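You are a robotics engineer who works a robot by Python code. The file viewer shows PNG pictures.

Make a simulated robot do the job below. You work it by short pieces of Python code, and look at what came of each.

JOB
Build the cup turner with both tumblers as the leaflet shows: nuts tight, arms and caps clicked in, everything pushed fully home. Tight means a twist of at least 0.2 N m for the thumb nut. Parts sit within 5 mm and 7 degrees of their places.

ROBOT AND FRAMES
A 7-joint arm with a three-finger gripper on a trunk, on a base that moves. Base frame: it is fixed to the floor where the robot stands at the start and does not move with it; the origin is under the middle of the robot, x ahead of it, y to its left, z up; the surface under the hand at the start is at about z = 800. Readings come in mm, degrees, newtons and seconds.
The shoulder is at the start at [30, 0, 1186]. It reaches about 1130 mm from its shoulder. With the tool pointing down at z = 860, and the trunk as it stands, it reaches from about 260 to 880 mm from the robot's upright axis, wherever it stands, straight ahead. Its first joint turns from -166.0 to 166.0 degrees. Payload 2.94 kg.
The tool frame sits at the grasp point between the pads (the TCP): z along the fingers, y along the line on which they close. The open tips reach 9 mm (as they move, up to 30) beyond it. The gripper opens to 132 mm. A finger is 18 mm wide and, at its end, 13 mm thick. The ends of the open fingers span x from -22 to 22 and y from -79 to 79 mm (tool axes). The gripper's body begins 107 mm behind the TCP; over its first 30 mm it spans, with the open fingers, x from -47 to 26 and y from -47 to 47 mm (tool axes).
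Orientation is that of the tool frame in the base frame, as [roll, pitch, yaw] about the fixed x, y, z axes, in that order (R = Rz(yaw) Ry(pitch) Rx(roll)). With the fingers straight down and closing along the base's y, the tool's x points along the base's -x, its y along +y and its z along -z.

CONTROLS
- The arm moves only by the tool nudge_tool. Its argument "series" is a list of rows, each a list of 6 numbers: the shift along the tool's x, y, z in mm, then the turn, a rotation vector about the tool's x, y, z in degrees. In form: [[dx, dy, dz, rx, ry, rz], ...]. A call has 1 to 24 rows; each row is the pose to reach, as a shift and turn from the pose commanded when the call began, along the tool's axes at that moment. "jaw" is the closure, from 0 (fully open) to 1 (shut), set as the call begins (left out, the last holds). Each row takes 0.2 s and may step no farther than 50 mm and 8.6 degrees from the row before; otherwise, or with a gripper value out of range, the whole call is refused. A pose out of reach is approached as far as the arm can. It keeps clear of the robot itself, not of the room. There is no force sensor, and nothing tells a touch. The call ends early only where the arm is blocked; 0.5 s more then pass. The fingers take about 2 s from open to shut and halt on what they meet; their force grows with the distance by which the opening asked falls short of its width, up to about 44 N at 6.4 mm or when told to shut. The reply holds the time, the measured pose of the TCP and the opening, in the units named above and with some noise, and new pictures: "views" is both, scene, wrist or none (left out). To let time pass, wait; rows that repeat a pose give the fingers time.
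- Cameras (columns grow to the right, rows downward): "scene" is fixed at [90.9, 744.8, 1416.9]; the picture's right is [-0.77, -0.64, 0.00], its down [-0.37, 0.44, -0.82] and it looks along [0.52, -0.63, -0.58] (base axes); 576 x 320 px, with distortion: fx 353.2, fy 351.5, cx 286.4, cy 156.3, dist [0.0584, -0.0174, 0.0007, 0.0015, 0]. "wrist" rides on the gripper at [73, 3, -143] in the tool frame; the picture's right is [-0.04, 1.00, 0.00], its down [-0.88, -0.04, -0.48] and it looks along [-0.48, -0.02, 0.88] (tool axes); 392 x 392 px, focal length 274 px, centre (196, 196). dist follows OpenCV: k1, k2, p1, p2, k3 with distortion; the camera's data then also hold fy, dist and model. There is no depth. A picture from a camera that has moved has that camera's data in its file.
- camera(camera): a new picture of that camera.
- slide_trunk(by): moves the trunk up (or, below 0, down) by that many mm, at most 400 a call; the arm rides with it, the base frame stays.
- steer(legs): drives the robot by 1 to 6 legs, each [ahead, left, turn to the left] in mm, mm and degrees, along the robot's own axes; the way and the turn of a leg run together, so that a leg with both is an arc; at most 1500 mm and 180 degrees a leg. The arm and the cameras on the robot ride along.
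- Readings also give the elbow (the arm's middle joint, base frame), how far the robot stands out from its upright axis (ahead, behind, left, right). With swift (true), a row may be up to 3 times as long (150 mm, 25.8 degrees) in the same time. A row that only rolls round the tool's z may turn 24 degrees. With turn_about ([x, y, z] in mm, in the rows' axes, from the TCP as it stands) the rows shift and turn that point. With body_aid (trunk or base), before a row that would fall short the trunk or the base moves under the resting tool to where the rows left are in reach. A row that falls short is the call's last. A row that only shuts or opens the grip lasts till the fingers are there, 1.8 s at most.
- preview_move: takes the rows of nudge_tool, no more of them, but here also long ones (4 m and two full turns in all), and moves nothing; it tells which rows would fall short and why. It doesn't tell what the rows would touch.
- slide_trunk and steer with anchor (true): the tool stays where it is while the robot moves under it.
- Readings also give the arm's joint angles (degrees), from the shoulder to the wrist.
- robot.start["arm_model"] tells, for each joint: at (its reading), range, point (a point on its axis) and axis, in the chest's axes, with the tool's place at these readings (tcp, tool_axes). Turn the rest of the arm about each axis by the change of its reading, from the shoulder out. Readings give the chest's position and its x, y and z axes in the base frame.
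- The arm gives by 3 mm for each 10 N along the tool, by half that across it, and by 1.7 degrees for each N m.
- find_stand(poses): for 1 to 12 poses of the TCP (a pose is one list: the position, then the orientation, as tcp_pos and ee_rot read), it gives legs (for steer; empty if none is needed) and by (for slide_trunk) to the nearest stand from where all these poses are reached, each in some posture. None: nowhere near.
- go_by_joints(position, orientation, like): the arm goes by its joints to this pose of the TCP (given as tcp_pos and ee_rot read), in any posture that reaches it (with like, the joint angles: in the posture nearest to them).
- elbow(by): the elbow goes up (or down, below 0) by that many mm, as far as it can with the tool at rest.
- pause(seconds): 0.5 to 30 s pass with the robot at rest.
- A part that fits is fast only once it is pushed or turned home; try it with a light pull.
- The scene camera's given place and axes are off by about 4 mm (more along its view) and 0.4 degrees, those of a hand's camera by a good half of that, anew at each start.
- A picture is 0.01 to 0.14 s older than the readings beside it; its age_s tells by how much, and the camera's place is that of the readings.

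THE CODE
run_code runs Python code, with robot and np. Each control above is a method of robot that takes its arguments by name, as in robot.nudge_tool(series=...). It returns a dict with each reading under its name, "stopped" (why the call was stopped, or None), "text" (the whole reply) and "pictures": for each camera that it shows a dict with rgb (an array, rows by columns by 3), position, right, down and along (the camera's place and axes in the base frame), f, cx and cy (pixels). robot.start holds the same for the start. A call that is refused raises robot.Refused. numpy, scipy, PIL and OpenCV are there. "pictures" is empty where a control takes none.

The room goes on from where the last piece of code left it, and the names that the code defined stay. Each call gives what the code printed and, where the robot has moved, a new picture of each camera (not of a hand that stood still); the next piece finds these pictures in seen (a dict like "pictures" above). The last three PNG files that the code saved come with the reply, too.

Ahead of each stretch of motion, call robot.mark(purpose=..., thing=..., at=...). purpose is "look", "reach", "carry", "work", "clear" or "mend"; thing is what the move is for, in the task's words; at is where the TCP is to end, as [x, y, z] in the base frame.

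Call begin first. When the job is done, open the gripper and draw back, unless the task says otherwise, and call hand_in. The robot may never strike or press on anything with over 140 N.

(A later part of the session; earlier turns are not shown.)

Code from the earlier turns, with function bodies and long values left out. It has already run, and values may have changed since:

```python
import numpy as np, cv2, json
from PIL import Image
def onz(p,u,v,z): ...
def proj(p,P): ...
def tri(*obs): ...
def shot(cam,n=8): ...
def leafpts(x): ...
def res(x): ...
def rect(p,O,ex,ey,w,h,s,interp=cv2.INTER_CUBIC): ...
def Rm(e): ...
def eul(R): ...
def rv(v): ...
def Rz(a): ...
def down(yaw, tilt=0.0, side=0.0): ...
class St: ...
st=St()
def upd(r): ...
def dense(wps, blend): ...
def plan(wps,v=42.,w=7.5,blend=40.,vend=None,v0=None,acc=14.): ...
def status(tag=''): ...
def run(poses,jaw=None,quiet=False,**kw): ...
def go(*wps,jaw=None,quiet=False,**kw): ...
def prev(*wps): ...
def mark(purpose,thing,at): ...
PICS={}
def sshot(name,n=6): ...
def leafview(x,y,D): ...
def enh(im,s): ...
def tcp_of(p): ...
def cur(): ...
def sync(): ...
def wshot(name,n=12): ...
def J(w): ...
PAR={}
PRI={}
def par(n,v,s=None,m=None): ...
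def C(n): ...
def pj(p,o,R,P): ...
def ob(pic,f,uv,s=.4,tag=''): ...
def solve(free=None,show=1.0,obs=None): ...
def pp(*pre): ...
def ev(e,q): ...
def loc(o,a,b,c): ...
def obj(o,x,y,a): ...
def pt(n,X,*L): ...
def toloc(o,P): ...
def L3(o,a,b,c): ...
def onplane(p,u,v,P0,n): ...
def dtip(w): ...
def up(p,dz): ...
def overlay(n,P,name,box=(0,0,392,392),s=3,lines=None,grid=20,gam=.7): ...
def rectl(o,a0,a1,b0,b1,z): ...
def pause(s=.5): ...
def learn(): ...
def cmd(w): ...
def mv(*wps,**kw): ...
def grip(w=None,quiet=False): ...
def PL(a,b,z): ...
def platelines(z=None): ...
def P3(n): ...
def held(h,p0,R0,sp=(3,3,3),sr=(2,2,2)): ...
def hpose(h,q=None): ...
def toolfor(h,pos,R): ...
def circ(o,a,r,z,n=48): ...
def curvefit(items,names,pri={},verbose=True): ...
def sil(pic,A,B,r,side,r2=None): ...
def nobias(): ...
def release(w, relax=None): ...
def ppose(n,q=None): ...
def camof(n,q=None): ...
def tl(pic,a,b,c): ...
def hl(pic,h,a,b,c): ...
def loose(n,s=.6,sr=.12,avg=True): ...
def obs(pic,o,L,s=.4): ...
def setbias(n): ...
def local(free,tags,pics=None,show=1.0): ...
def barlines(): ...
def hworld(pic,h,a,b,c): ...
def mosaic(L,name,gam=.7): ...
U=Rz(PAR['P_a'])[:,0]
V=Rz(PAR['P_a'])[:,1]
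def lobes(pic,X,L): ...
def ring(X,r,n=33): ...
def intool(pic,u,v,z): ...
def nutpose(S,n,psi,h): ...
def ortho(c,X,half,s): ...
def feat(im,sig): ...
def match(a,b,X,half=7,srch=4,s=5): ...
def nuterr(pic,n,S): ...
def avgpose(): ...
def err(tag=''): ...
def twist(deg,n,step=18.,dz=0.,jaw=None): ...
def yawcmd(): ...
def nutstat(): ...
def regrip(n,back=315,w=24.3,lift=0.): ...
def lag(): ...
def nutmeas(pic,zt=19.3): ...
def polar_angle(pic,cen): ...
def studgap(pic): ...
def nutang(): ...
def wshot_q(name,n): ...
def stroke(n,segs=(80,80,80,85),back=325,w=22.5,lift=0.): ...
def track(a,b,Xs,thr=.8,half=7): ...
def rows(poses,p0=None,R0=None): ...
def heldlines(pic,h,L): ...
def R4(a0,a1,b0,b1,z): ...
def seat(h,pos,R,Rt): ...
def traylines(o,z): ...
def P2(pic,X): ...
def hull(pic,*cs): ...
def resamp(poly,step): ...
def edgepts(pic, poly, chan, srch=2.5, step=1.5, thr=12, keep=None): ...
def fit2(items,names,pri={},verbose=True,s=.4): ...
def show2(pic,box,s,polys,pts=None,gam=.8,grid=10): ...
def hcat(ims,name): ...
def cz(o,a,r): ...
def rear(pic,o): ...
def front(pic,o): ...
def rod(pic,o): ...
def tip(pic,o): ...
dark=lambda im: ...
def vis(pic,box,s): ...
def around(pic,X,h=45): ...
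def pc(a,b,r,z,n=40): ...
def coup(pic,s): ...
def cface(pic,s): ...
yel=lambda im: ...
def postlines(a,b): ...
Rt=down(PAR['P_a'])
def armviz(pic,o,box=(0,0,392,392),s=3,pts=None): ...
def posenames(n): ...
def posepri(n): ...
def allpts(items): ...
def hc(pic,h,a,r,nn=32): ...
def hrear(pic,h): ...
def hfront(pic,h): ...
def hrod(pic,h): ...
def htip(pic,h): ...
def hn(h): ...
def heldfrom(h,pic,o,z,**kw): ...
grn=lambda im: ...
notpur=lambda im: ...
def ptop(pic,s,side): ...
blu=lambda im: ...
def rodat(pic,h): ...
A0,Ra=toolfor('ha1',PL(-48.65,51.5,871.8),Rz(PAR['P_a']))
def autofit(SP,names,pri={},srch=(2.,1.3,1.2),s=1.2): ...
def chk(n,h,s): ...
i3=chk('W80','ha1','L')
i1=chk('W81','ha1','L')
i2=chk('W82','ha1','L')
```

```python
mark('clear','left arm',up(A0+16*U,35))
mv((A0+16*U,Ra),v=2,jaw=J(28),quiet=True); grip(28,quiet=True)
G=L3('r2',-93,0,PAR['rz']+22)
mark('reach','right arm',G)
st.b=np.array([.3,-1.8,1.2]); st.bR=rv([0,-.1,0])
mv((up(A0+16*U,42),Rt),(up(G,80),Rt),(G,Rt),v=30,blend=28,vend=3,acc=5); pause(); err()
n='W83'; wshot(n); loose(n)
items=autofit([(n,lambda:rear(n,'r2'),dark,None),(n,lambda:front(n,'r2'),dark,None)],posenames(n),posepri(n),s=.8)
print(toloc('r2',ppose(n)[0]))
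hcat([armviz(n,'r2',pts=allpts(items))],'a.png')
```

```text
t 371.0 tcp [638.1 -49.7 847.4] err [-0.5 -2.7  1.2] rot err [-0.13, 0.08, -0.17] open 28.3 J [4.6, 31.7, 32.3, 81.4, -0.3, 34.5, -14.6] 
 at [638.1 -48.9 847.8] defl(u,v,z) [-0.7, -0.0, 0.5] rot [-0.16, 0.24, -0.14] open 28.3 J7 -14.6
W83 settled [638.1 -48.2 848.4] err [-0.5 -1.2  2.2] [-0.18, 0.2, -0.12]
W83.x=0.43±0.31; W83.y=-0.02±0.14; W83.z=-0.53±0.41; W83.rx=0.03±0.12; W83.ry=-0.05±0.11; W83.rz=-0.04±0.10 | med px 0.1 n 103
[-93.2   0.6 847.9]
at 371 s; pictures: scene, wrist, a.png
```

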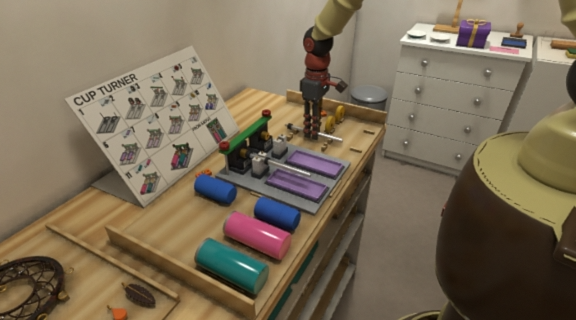

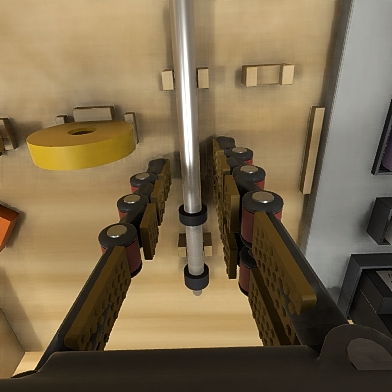

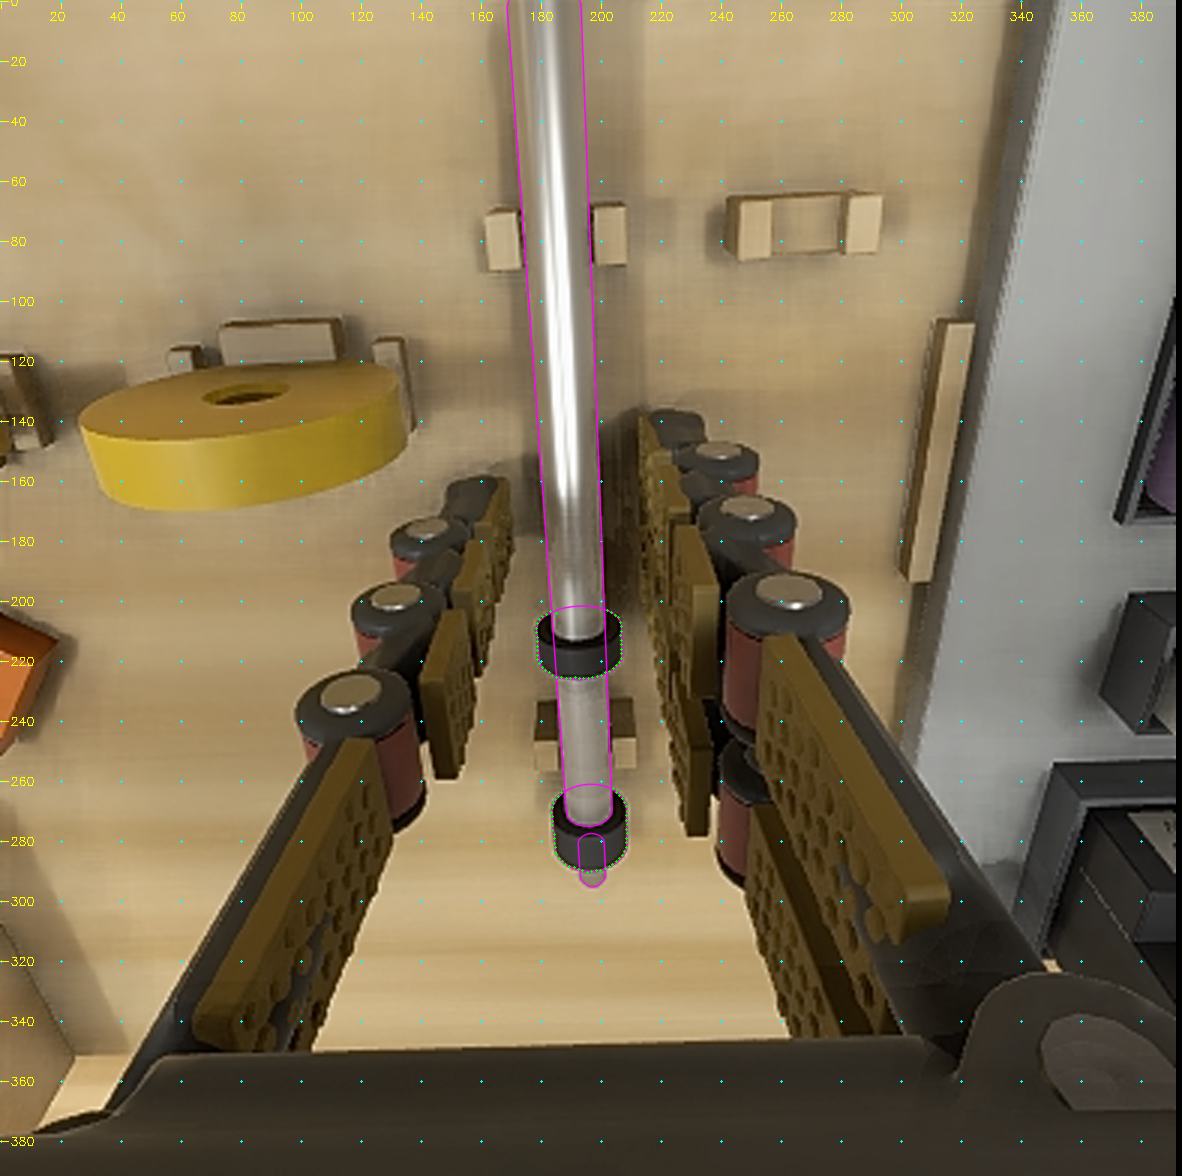

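```python
setbias('W83')
grip(); pause(); n='W84'; wshot(n); loose(n)
heldfrom('ha2','W83','r2',PAR['rz'],sp=(.6,1,.4),sr=(.1,.25,.5))
mark('carry','right arm',PL(-48.65-93,-52.4,912))
G=st.p+st.b
mv((up(G,30),Rt),(up(G,78)-30*U,Rt),(PL(-48.65-93,-52.4,926),Rt),(PL(-48.65-93,-52.4,912),Rt),v=30,blend=25,vend=3,acc=6); pause(); err()
n='W85'; wshot(n); loose(n)
it1=autofit([('W84',lambda:hrear('W84','ha2'),dark,lambda u,v:v>268),('W84',lambda:hfront('W84','ha2'),dark,lambda u,v:v>221),(n,lambda:hfront(n,'ha2'),dark,lambda u,v:v>219 and u<201),(n,lambda:hrod(n,'ha2'),notpur,lambda u,v:v<130)],hn('ha2'),{k:PRI[k] for k in hn('ha2')},s=.8)
items=autofit([(n,lambda:coup(n,'R'),yel,lambda u,v:v>290),(n,lambda:ptop(n,'R',-1),blu,lambda u,v:178<u<184)],posenames(n),posepri(n)); rodat(n,'ha2')
hcat([show2(n,(140,170,380,340),6,[f(n,'ha2') for f in (hrear,hfront,htip)]+[coup(n,'L'),coup(n,'R')]+[ptop(n,s,d) for s in 'LR' for d in (-1,1)],allpts(items))],'a.png')
```

```text
bias [-0.1 -1.2  1.7] [-0.15, 0.16, -0.16]
 t 372.6 tcp [637.4 -49.1 848.7] err [-1.2 -2.1  2.5] rot err [0.21, -0.16, -0.17] open 11.7 J [4.7, 31.6, 32.5, 81.6, 0.3, 34.0, -15.2] 
W84 settled [637.3 -48.9 847.2] err [-1.3 -1.9  1. ] [0.11, -0.08, -0.2]
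 t 376.0 tcp [580.4  93.  912.7] err [-1.2 -1.7  2.4] rot err [0.06, 0.1, -0.33] open 10.9 J [-9.4, 19.8, 33.4, 91.4, 0.2, 35.0, -0.9] 
 at [581.1  93.4 912.9] defl(u,v,z) [-0.4, 0.0, 0.9] rot [0.15, -0.08, -0.17] open 10.9 J7 -0.9
W85 settled [581.7  93.7 912.9] err [ 0.1 -0.9  2.6] [-0.06, 0.06, -0.33]
ha2_tx=-93.82±0.29; ha2_ty=0.03±0.13; ha2_tz=21.97±0.31; ha2_ry=0.05±0.18; ha2_rz=0.07±0.05 | med px 0.1 n 240
W85.x=-0.80±0.48; W85.y=-0.22±0.35; W85.z=-0.25±0.48; W85.rx=0.06±0.12; W85.ry=0.03±0.11; W85.rz=0.01±0.11 | med px 0.1 n 39
W85 origin [-48.4 -52.4 890.9] yaw,pitch [-0.   0.3]
at 376 s; pictures: scene, wrist, a.png
```

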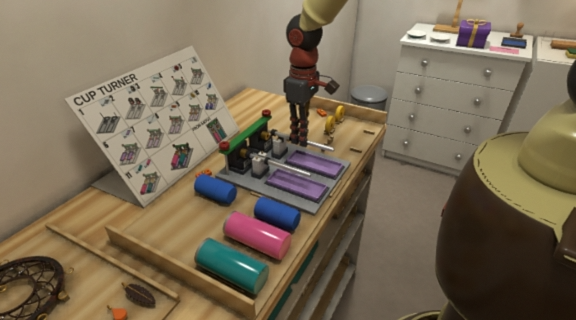

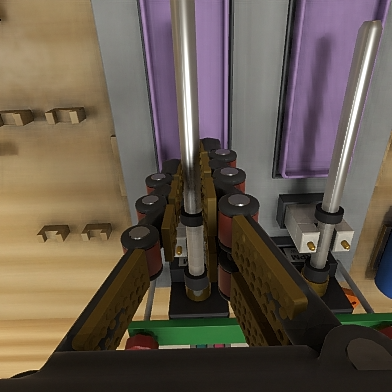

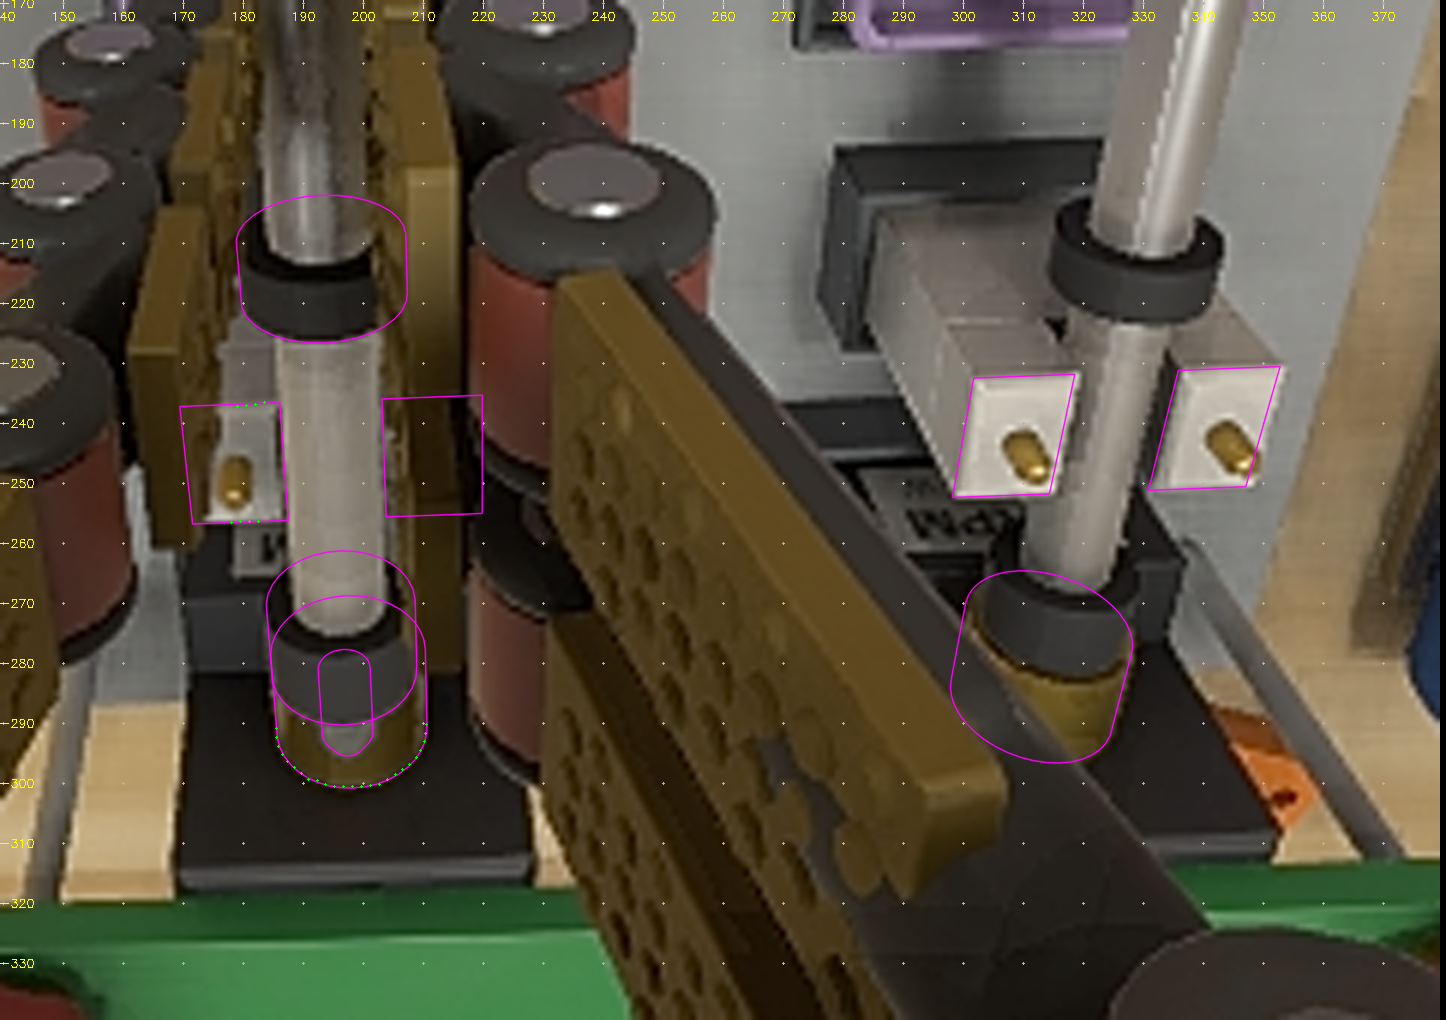

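```python
setbias('W85')
A0,Ra=toolfor('ha2',PL(-48.65,-52.4,871.6),Rz(PAR['P_a'])); print(A0)
mv((A0,Ra),v=3.5,vend=2); p_,R_=err()
assert abs((p_-A0)[2])<2.2
mark('work','right arm into its coupling',A0+16*U)
mv((A0+20.5*U,Ra),v=3,vend=2); pause(); err()
def chk2(n):
    wshot(n); loose(n)
    items=autofit([(n,lambda:coup(n,'R'),yel,lambda u,v:v>290),(n,lambda:ptop(n,'L',1),blu,None),(n,lambda:ptop(n,'L',-1),blu,None)],posenames(n),posepri(n)); rodat(n,'ha2')
    return show2(n,(160,200,235,330),6,[hrear(n,'ha2'),coup(n,'R')],allpts(items))
i1=chk2('W86'); hcat([i1],'a.png')
```

```text
bias [-0.7 -1.1  2.4] [0.0, 0.09, -0.32]
[580.8  93.5 893.9]
 t 378.0 tcp [581.1  92.8 893.4] err [-0.4 -1.9  1.8] rot err [0.26, -0.19, -0.36] open 10.9 J [-9.5, 21.4, 34.2, 90.8, 0.2, 33.1, -0.8] 
 at [581.2  93.6 893.1] defl(u,v,z) [0.4, -0.0, -0.8] rot [0.22, -0.31, -0.03] open 10.9 J7 -0.8
 t 379.7 tcp [597.4  94.3 892.8] err [-4.3 -4.1  1.2] rot err [0.25, -0.1, -0.06] open 10.9 J [-9.4, 23.8, 33.2, 87.9, 0.1, 35.0, -1.1] 
 at [597.1  95.4 893. ] defl(u,v,z) [-4.1, -1.1, -1.0] rot [0.2, -0.05, 0.26] open 10.9 J7 -1.1
W86 settled [596.8  96.6 893.1] err [-4.9 -1.8  1.6] [0.18, 0.09, -0.06]
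W86.x=0.55±0.29; W86.y=-0.54±0.27; W86.z=-0.22±0.32; W86.rx=0.00±0.11; W86.ry=-0.06±0.11; W86.rz=0.06±0.11 | med px 0.2 n 150
W86 origin [-31.9 -52.3 870.7] yaw,pitch [0.3 0.1]
at 380 s; pictures: scene, wrist, a.png
```

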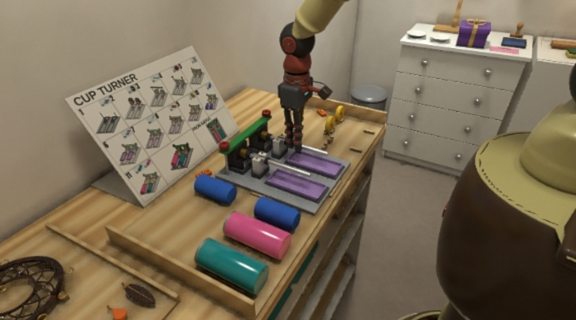

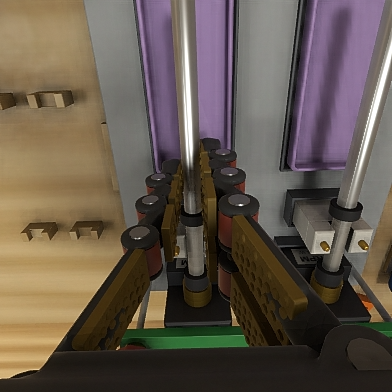

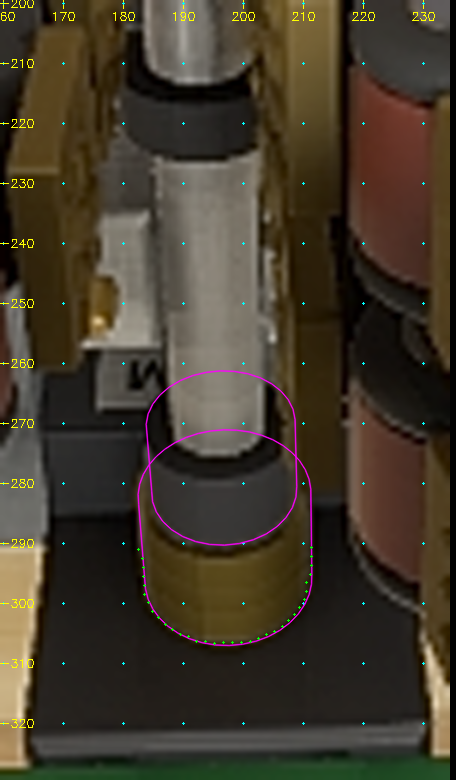

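```python
mv((A0+14.7*U,Ra),v=2.5,vend=1.5); pause(); err(); i2=chk2('W87'); hcat([i1,i2],'a.png')
ims=[]
for X in [np.array([698,-180,818.]),np.array([757,310,818.])]:
    row=[]
    for n in PICS:
        if not n.startswith('W'): continue
        c=C(n); d=X-c['position']
        if d@c['along']<50: continue
        u,v=proj(c,X)[0]
        if 15<u<377 and 15<v<340: row.append((round(float(np.linalg.norm(d))),n,round(u),round(v),n+'.x' in PAR))
    print(sorted(row)[:14])
```

```text
t 381.0 tcp [597.5  94.3 892.6] err [ 1.5 -3.   1. ] rot err [0.24, -0.1, -0.16] open 10.9 J [-9.5, 23.5, 33.2, 88.2, 0.0, 34.9, -1.0] 
 at [597.3  95.6 893. ] defl(u,v,z) [1.9, -0.9, -1.0] rot [0.22, -0.26, 0.2] open 10.9 J7 -1.0
W87 settled [597.2  96.9 893.3] err [ 1.2 -0.4  1.8] [0.17, -0.14, -0.09]
W87.x=0.05±0.29; W87.y=-0.85±0.28; W87.z=-0.52±0.32; W87.rx=0.02±0.11; W87.ry=-0.04±0.11; W87.rz=0.05±0.12 | med px 0.2 n 149
W87 origin [-31.9 -52.4 871. ] yaw,pitch [0.3 0.3]
[(176, 'W70', 73, 45, True), (185, 'W24', 302, 133, True), (208, 'W69', 93, 45, True), (214, 'W23', 289, 128, True), (257, 'W40', 149, 301, True), (278, 'W39', 157, 267, True), (334, 'W62', 136, 326, True), (360, 'W61', 144, 293, True), (397, 'W29', 376, 235, True), (397, 'W37', 374, 240, False), (399, 'W31', 376, 237, False), (411, 'W28', 71, 276, True), (416, 'W38', 111, 296, False), (459, 'W9', 150, 323, True)]
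[(247, 'W65', 43, 176, True), (248, 'W14', 279, 37, True), (264, 'W53', 196, 43, False), (275, 'W13', 272, 34, True), (276, 'W44', 151, 55, True), (279, 'W43', 152, 56, True), (280, 'W51', 70, 66, False), (281, 'W42', 153, 58, True), (283, 'W50', 71, 66, True), (288, 'W52', 153, 55, True), (290, 'W49', 71, 66, True), (295, 'W54', 246, 182, False), (313, 'W41', 154, 55, True), (348, 'W67', 271, 335, True)]
at 382 s; pictures: scene, wrist, a.png
```

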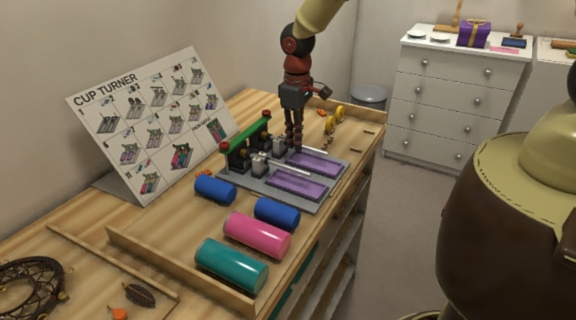

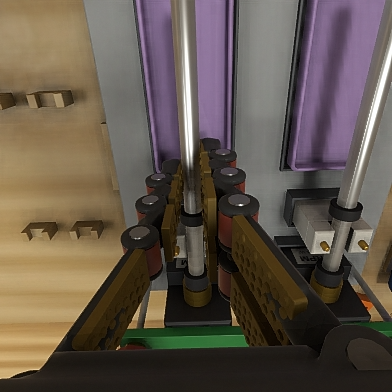

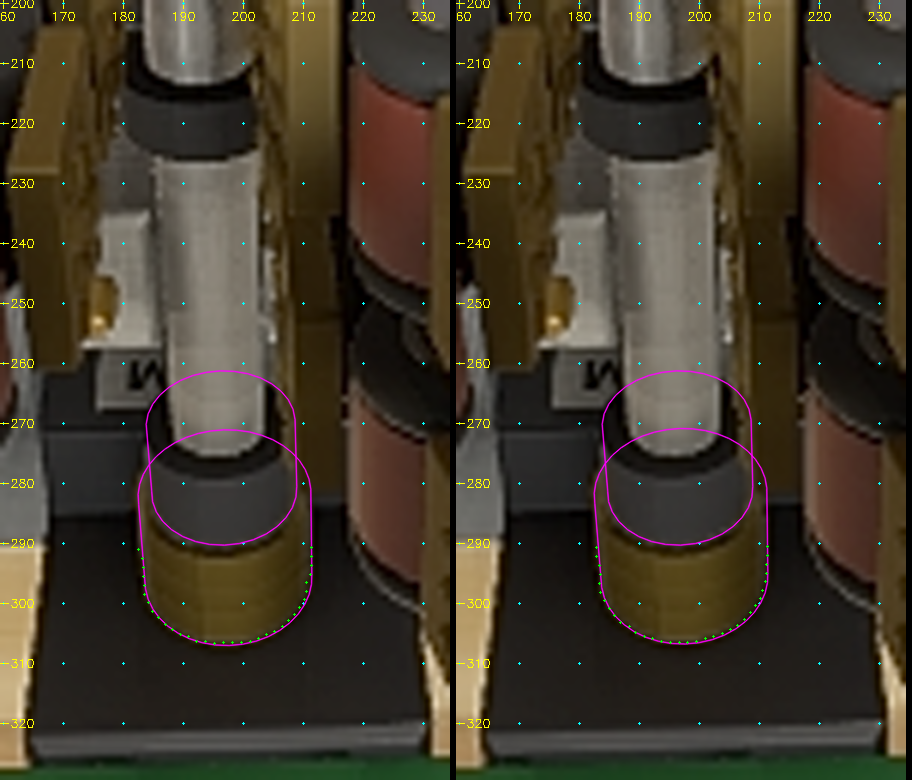

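```python
rowsI=[]
for X,names in [(np.array([710,-186,818.]),['W70','W69','W24','W40']),(np.array([757,310,818.]),['W65','W14','W42','W49'])]:
    r=[]
    for n in names:
        im=show2(n,around(n,X,48),4,[],gam=.8); cv2.putText(im,n,(10,370),0,.8,(255,255,255),2); r.append(im)
    rowsI.append(np.hstack(r))
Image.fromarray(np.vstack(rowsI)).save('a.png')
```

```text
at 382 s; pictures: a.png
```

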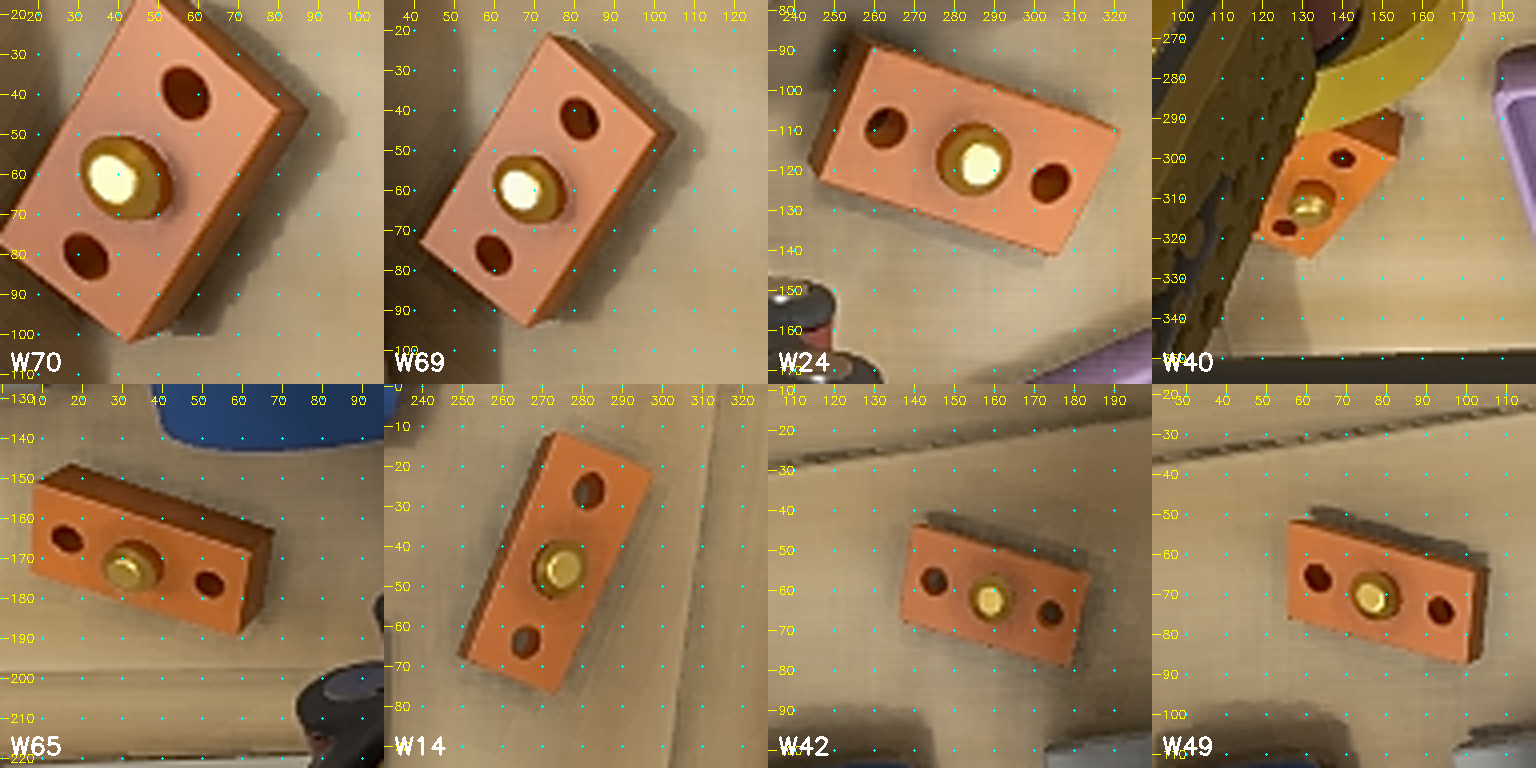

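```python
hR1,_=tri((C('W70'),56.8,40),(C('W69'),81.4,42),(C('W24'),262.7,109.3),(C('W40'),140,300)); hR2,_=tri((C('W70'),32,80.5),(C('W69'),60,76.5),(C('W24'),304,123),(C('W40'),125.7,317.3))
hL1,_=tri((C('W65'),16.2,165.3),(C('W14'),281.7,26),(C('W42'),174,65.7),(C('W49'),93.6,74)); hL2,_2=tri((C('W65'),51.8,176.5),(C('W14'),266,64),(C('W42'),145,57.7),(C('W49'),63,66))
print(hR1,hR2,hL1,hL2,_,_2)
for o,a,b in (('cR',hR1,hR2),('cL',hL1,hL2)):
    d=b-a; m=(a+b)/2; obj(o,m[0],m[1],np.degrees(np.arctan2(d[1],d[0]))); print(o,m,PAR[o+'_a'],np.linalg.norm(d),toloc('P',m))
```

```text
[ 707.  -192.3  804.1] [ 712.2 -193.2  833.8] [751.8 297.7 823.2] [755.5 309.8 820.3] [array([6.2, 4.5]), array([-11.7,  28.6]), array([-8.3, -0.2]), array([-9.9, -0.2])] [array([-10.6,  -1.5]), array([ 12.1, -26.7]), array([7.8, 2.1]), array([7.5, 2.1])]
cR [ 709.6 -192.7  819. ] -9.829674132868522 30.25702496919236 [ -67.2 -357.   819. ]
cL [753.7 303.7 821.8] 73.02065858334927 12.903919803369142 [ 65.5 123.5 821.8]
at 382 s; pictures: none, as the robot has not moved
```

```python
H={'cR':[('W70',(56.8,40),(32,80.5)),('W69',(81.4,42),(60,76.5)),('W24',(262.7,109.3),(304,123)),('W40',(140,300),(125.7,317.3))],
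   'cL':[('W65',(16.2,165.3),(51.8,176.5)),('W14',(281.7,26),(266,64)),('W42',(174,65.7),(145,57.7)),('W49',(93.6,74),(63,66))]}
for o,L in H.items():
    ref=onz(C(L[0][0]),*L[0][1],821); A_,B_=[],[]
    for n,p,q in L:
        if np.linalg.norm(onz(C(n),*p,821)-ref)>13: p,q=q,p
        A_.append((C(n),*p)); B_.append((C(n),*q))
    a,e1=tri(*A_); b,e2=tri(*B_); d=b-a; m=(a+b)/2; obj(o,m[0],m[1],np.degrees(np.arctan2(d[1],d[0]))); print(o,m,PAR[o+'_a'],np.linalg.norm(d),toloc('P',m),e1,e2)
for k,v in dict(CL=20,CW=10,CH=11,Cp=13.3,Cr=2.7,zc=809.2).items(): par(k,v)
def capbox(pic,o): return hull(pic,rectl(o,'-CL','CL','-CW','CW','zc'),rectl(o,'-CL','CL','-CW','CW','zc+CH'))
def caphole(pic,o,s): return hull(pic,ring(L3(o,s*PAR['Cp'],0,'zc+CH'),PAR['Cr']))
org=lambda im:im[...,0]-im[...,1]*1.15
hol=lambda im:-im[...,0]
SP=[]
for o,names in (('cR',['W70','W69','W24','W23','W39']),('cL',['W65','W14','W42','W49','W13'])):
    for n in names:
        SP+=[(n,(lambda n=n,o=o:capbox(n,o)),org,None)]+[(n,(lambda n=n,o=o,s=s:caphole(n,o,s)),hol,None) for s in (-1,1)]
items=autofit(SP,['cR_x','cR_y','cR_a','cL_x','cL_y','cL_a','CL','CW','CH','Cp','Cr','zc'],{'zc':(809.2,.3)},srch=(2.5,1.5,1.2),s=.6)
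rowsI=[]
for o,names in [('cR',['W70','W69','W24','W39']),('cL',['W65','W14','W42','W49'])]:
    r=[]
    for n in names:
        im=show2(n,around(n,L3(o,0,0,818),48),4,[capbox(n,o),P2(n,rectl(o,'-CL','CL','-CW','CW','zc+CH')),caphole(n,o,1),caphole(n,o,-1),P2(n,ring(L3(o,0,0,'zc+CH+7'),3))],gam=.8); cv2.putText(im,n,(10,370),0,.8,(255,255,255),2); r.append(im)
    rowsI.append(np.hstack(r))
Image.fromarray(np.vstack(rowsI)).save('a.png')
print('nipple',tri((C('W70'),38.7,61.2),(C('W69'),66,60),(C('W24'),286.5,118.3),(C('W40'),131.5,312.5)))
```

```text
cR [ 709.9 -192.9  818.9] -25.97171656996871 26.803747261165856 [ -67.  -357.2  818.9] [array([ 1.8, -0.4]), array([-0.4, -1.4]), array([-1. , -1.3]), array([0.2, 1.2])] [array([1.8, 0.1]), array([-0.5, -1.5]), array([-0.9, -1.3]), array([0.3, 1.1])]
cL [754.1 303.8 818.3] 79.37590036076428 26.74680761394275 [ 66.  123.5 818.3] [array([0.3, 0.3]), array([-0.1,  0.3]), array([-0.1,  0.1]), array([0. , 0.1])] [array([0.3, 0.2]), array([-0.2,  0.5]), array([0. , 0.1]), array([-0.2,  0.1])]
cR_x=710.92±0.03; cR_y=-192.51±0.03; cR_a=-25.88±0.12; cL_x=754.01±0.03; cL_y=303.83±0.04; cL_a=78.87±0.13; CL=20.10±0.04; CW=9.96±0.03; CH=11.28±0.18; Cp=13.32±0.04; Cr=2.93±0.03; zc=807.76±0.15 | med px 0.21 n 1232
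nipple (array([ 709.8, -193.3,  823.6]), [array([ 2.2, -0.5]), array([ 0.4, -1.9]), array([-1.3, -2.1]), array([-0.,  2.])])
at 382 s; pictures: a.png
```

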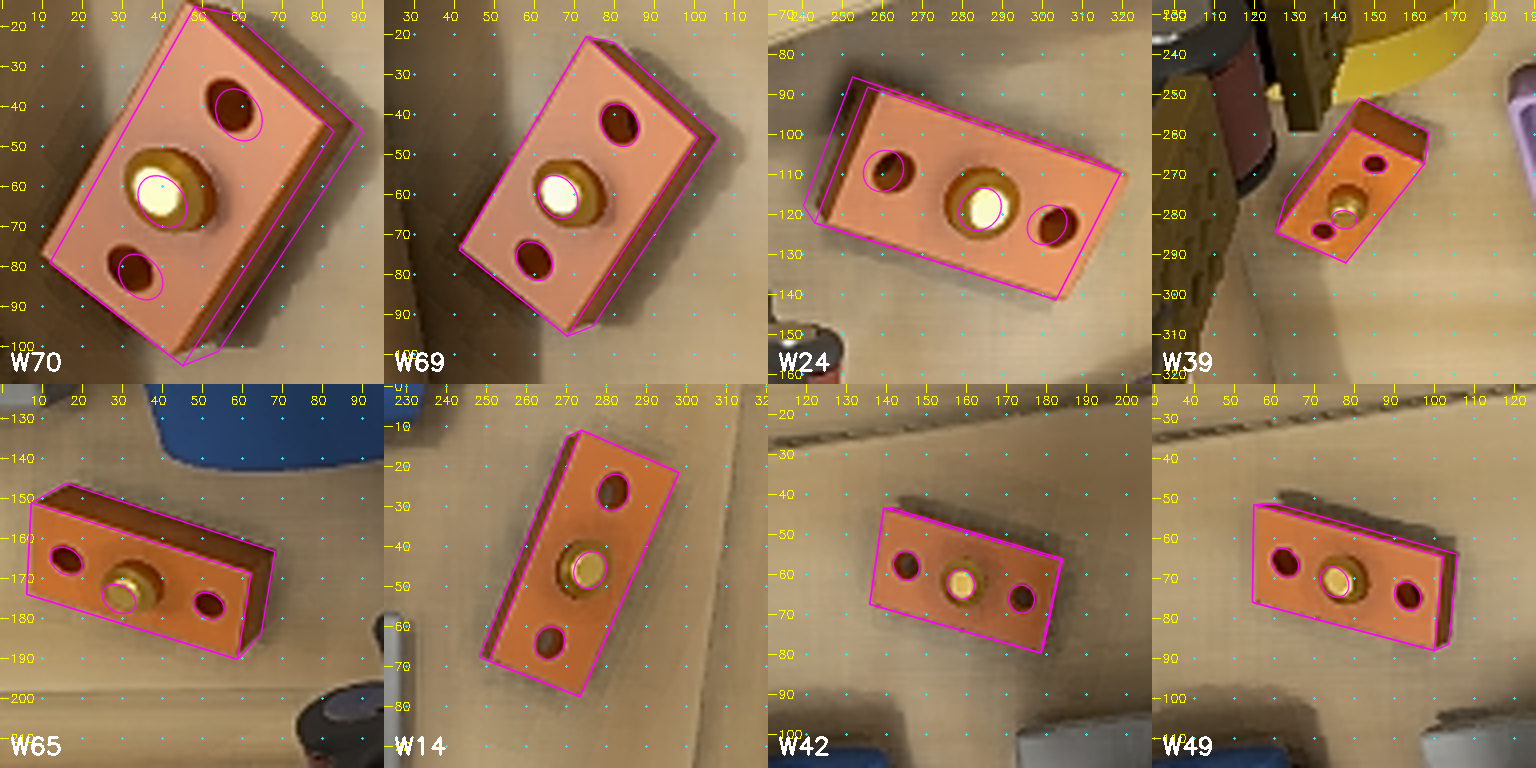

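```python
PAR['zc']=809.;PAR['CH']=10.
hcat([show2('W65',(0,60,200,300),4,[],grid=20),show2('W69',(0,0,140,300),3,[],grid=20)],'a.png')
hcat([show2('W42',(60,0,330,200),3,[],grid=20),show2('W14',(180,0,392,200),3,[],grid=20)],'b.png')
```

```text
at 382 s; pictures: a.png, b.png
```

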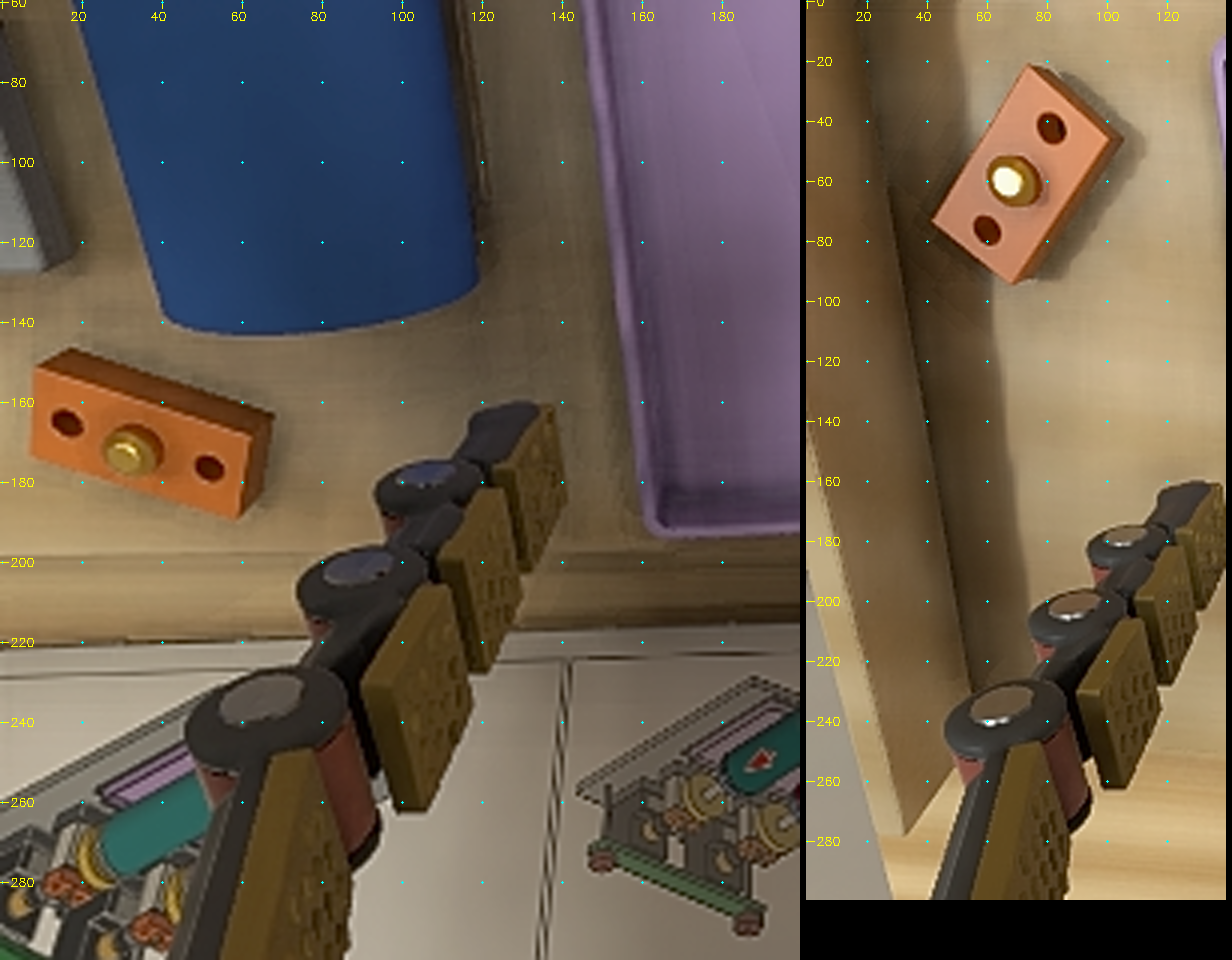

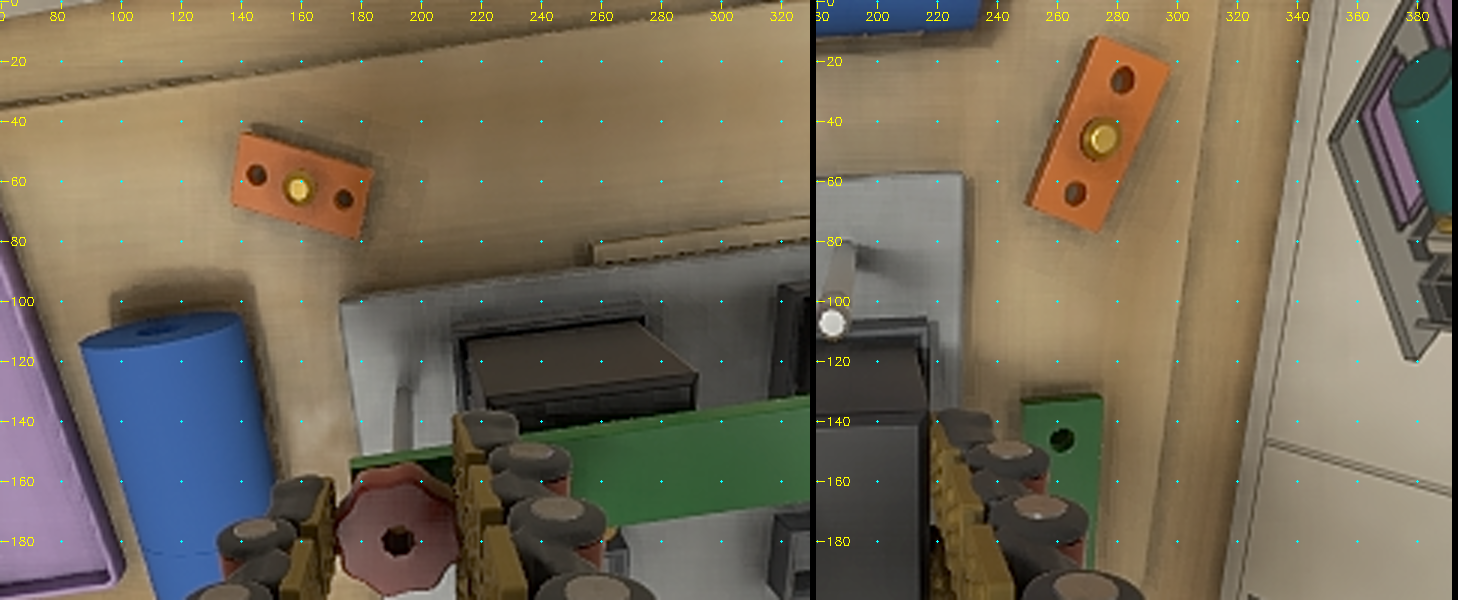

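```python
for n,u,v,z in [('W69',22,40,809),('W69',42,150,809),('W69',55,225,809),('W69',33,277,854),('W69',1,150,854),('W65',40,137,835),('W65',118,130,835),('W65',10,221,803),('W14',341,10,803)]:
    print(n,u,v,toloc('P',onz(C(n),u,v,z)))
print(dtip(52),dtip(40),dtip(46))
Rc_=down(PAR['cR_a']+90); G=L3('cR',0,0,809+2+30)
prev((up(st.p,45),st.R),(up(G,80),Rc_),(G,Rc_))
```

```text
W69 22 40 [ -73.6 -391.2  809. ]
W69 42 150 [   1.9 -390.1  809. ]
W69 55 225 [  73.6 -389.5  809. ]
W69 33 277 [  92.9 -389.6  854. ]
W69 1 150 [ -13.6 -390.8  854. ]
W65 40 137 [ 34.1 145.3 835. ]
W65 118 130 [ 30.1 198.  835. ]
W65 10 221 [122.3  76.2 803. ]
W14 341 10 [119.7 145.6 803. ]
28.656468265489778 29.536406758163267 29.154532403394313
every row is in reach
at 382 s; pictures: scene, wrist
```

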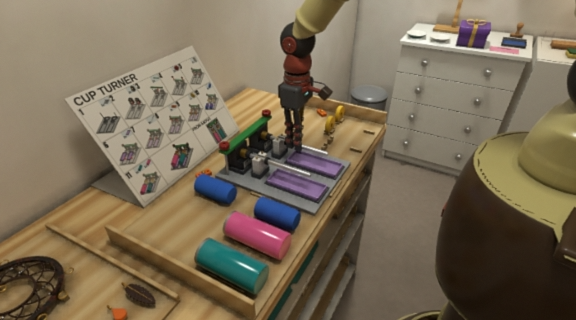

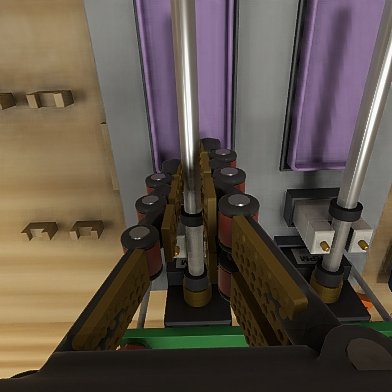

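```python
print([(n,PICS[n].get('open')) for n in ['W39','W55','W57','W61','W71','W83']])
hcat([show2('W71',(50,140,170,290),6,[],grid=10),show2('W39',(70,140,180,290),6,[],grid=10)],'a.png')
def inx(pic,u,v,x):
    tp,tR=ppose(pic); X=onplane(C(pic),u,v,tp+tR[:,0]*x,tR[:,0]); return np.round(tR.T@(X-tp),1)
```

```text
[('W39', 42.0), ('W55', 39.7), ('W57', 38.0), ('W61', 32.9), ('W71', 57.9), ('W83', 28.3)]
at 382 s; pictures: a.png
```

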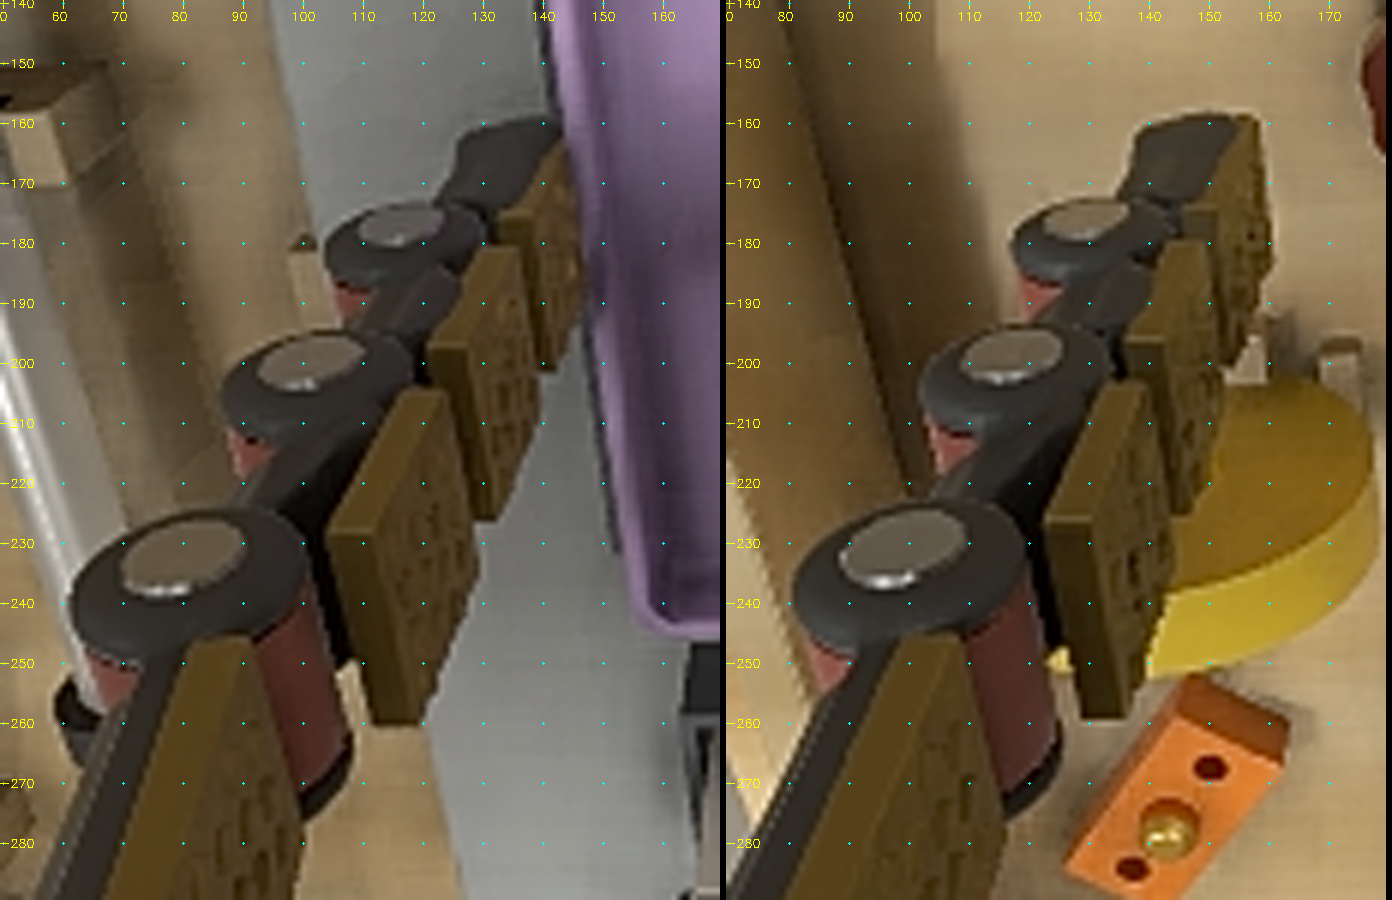

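```python
for pic,L in (('W39',[(137.5,162),(156,159),(117,181),(101.5,206),(81,240),(129.5,176),(118,199),(99,231)]),('W71',[(126,163),(103.5,182),(86.5,206),(61.5,241)])):
    for u,v in L: print(pic,u,v,inx(pic,u,v,9),inx(pic,u,v,11))
```

```text
W39 137.5 162 [  9.  -33.9  24.3] [ 11.  -32.7  19.1]
W39 156 159 [  9.  -22.6  28.4] [ 11.  -21.7  23.1]
W39 117 181 [  9.  -40.2  -3.3] [ 11.  -38.7  -7.6]
W39 101.5 206 [  9.  -40.7 -30.1] [ 11.  -39.2 -33.6]
W39 81 240 [  9.  -40.9 -55.5] [ 11.  -39.4 -58.2]
W39 129.5 176 [  9.  -34.5   2.9] [ 11.  -33.3  -1.7]
W39 118 199 [  9.  -34.5 -23.9] [ 11.  -33.3 -27.6]
W39 99 231 [  9.  -35.7 -50. ] [ 11.  -34.4 -52.8]
W71 126 163 [  9.  -41.1  23.3] [ 11.  -39.6  18.2]
W71 103.5 182 [  9.  -47.4  -3.9] [ 11.  -45.7  -8.2]
W71 86.5 206 [  9.  -47.8 -29.6] [ 11.  -46.1 -33.1]
W71 61.5 241 [  9.  -48.3 -55.7] [ 11.  -46.6 -58.4]
at 382 s; pictures: none, as the robot has not moved
```

```python
mark('clear','right arm',up(A0+16*U,40))
mv((A0+16.4*U,Ra),v=2,jaw=J(47),quiet=True); grip(47,quiet=True)
Rc_=down(PAR['cR_a']+90); G=L3('cR',0,0,809+2+29.5)
mark('reach','right cap',G)
st.b=np.array([0,-1.3,1.2]); st.bR=np.eye(3)
H_=up(G,28)+4*V
mv((up(A0+16*U,45),Rt),(up(H_,62),Rc_),(H_,Rc_),v=34,blend=30,vend=3,acc=5); pause(); err()
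n='W88'; wshot(n); loose(n)
def capfit(n,o,names,pri={}):
    return autofit([(n,lambda:capbox(n,o),org,None)]+[(n,(lambda s=s:caphole(n,o,s)),hol,None) for s in (-1,1)],names,pri,srch=(3,2,1.2),s=.8)
items=capfit(n,'cR',['cR_x','cR_y','cR_a']+posenames(n),{**posepri(n),'cR_x':(710.5,.7),'cR_y':(-192.7,.7),'cR_a':(-25.9,.3)})
print(toloc('cR',ppose(n)[0]))
hcat([show2(n,(0,0,392,392),3,[capbox(n,'cR'),caphole(n,'cR',1),caphole(n,'cR',-1),P2(n,[PL(-150,-390.8,854),PL(0,-390.4,854)]),P2(n,[PL(-150,-391,809),PL(0,-390.4,809)])],allpts(items),grid=20)],'a.png')
```

```text
t 387.3 tcp [ 709.4 -190.4  868.6] err [-0.8 -3.1  1.3] rot err [-0.13, -0.05, 0.08] open 47.2 J [15.6, 42.3, 25.2, 66.5, -0.1, 45.6, -79.6] 
 at [ 710.5 -190.3  868.3] defl(u,v,z) [-0.1, -1.7, -0.2] rot [-0.2, -0.06, 0.04] open 47.2 J7 -79.7
W88 settled [ 711.6 -190.1  868. ] err [ 1.4 -2.8  0.7] [-0.26, -0.07, 0.0]
cR_x=710.08±0.56; cR_y=-193.08±0.55; cR_a=-25.82±0.24; W88.x=-0.87±0.55; W88.y=0.07±0.54; W88.z=0.21±0.46; W88.rx=0.09±0.12; W88.ry=-0.01±0.12; W88.rz=0.03±0.12 | med px 0.16 n 142
[ -0.7   3.  868.2]
at 388 s; pictures: scene, wrist, a.png
```

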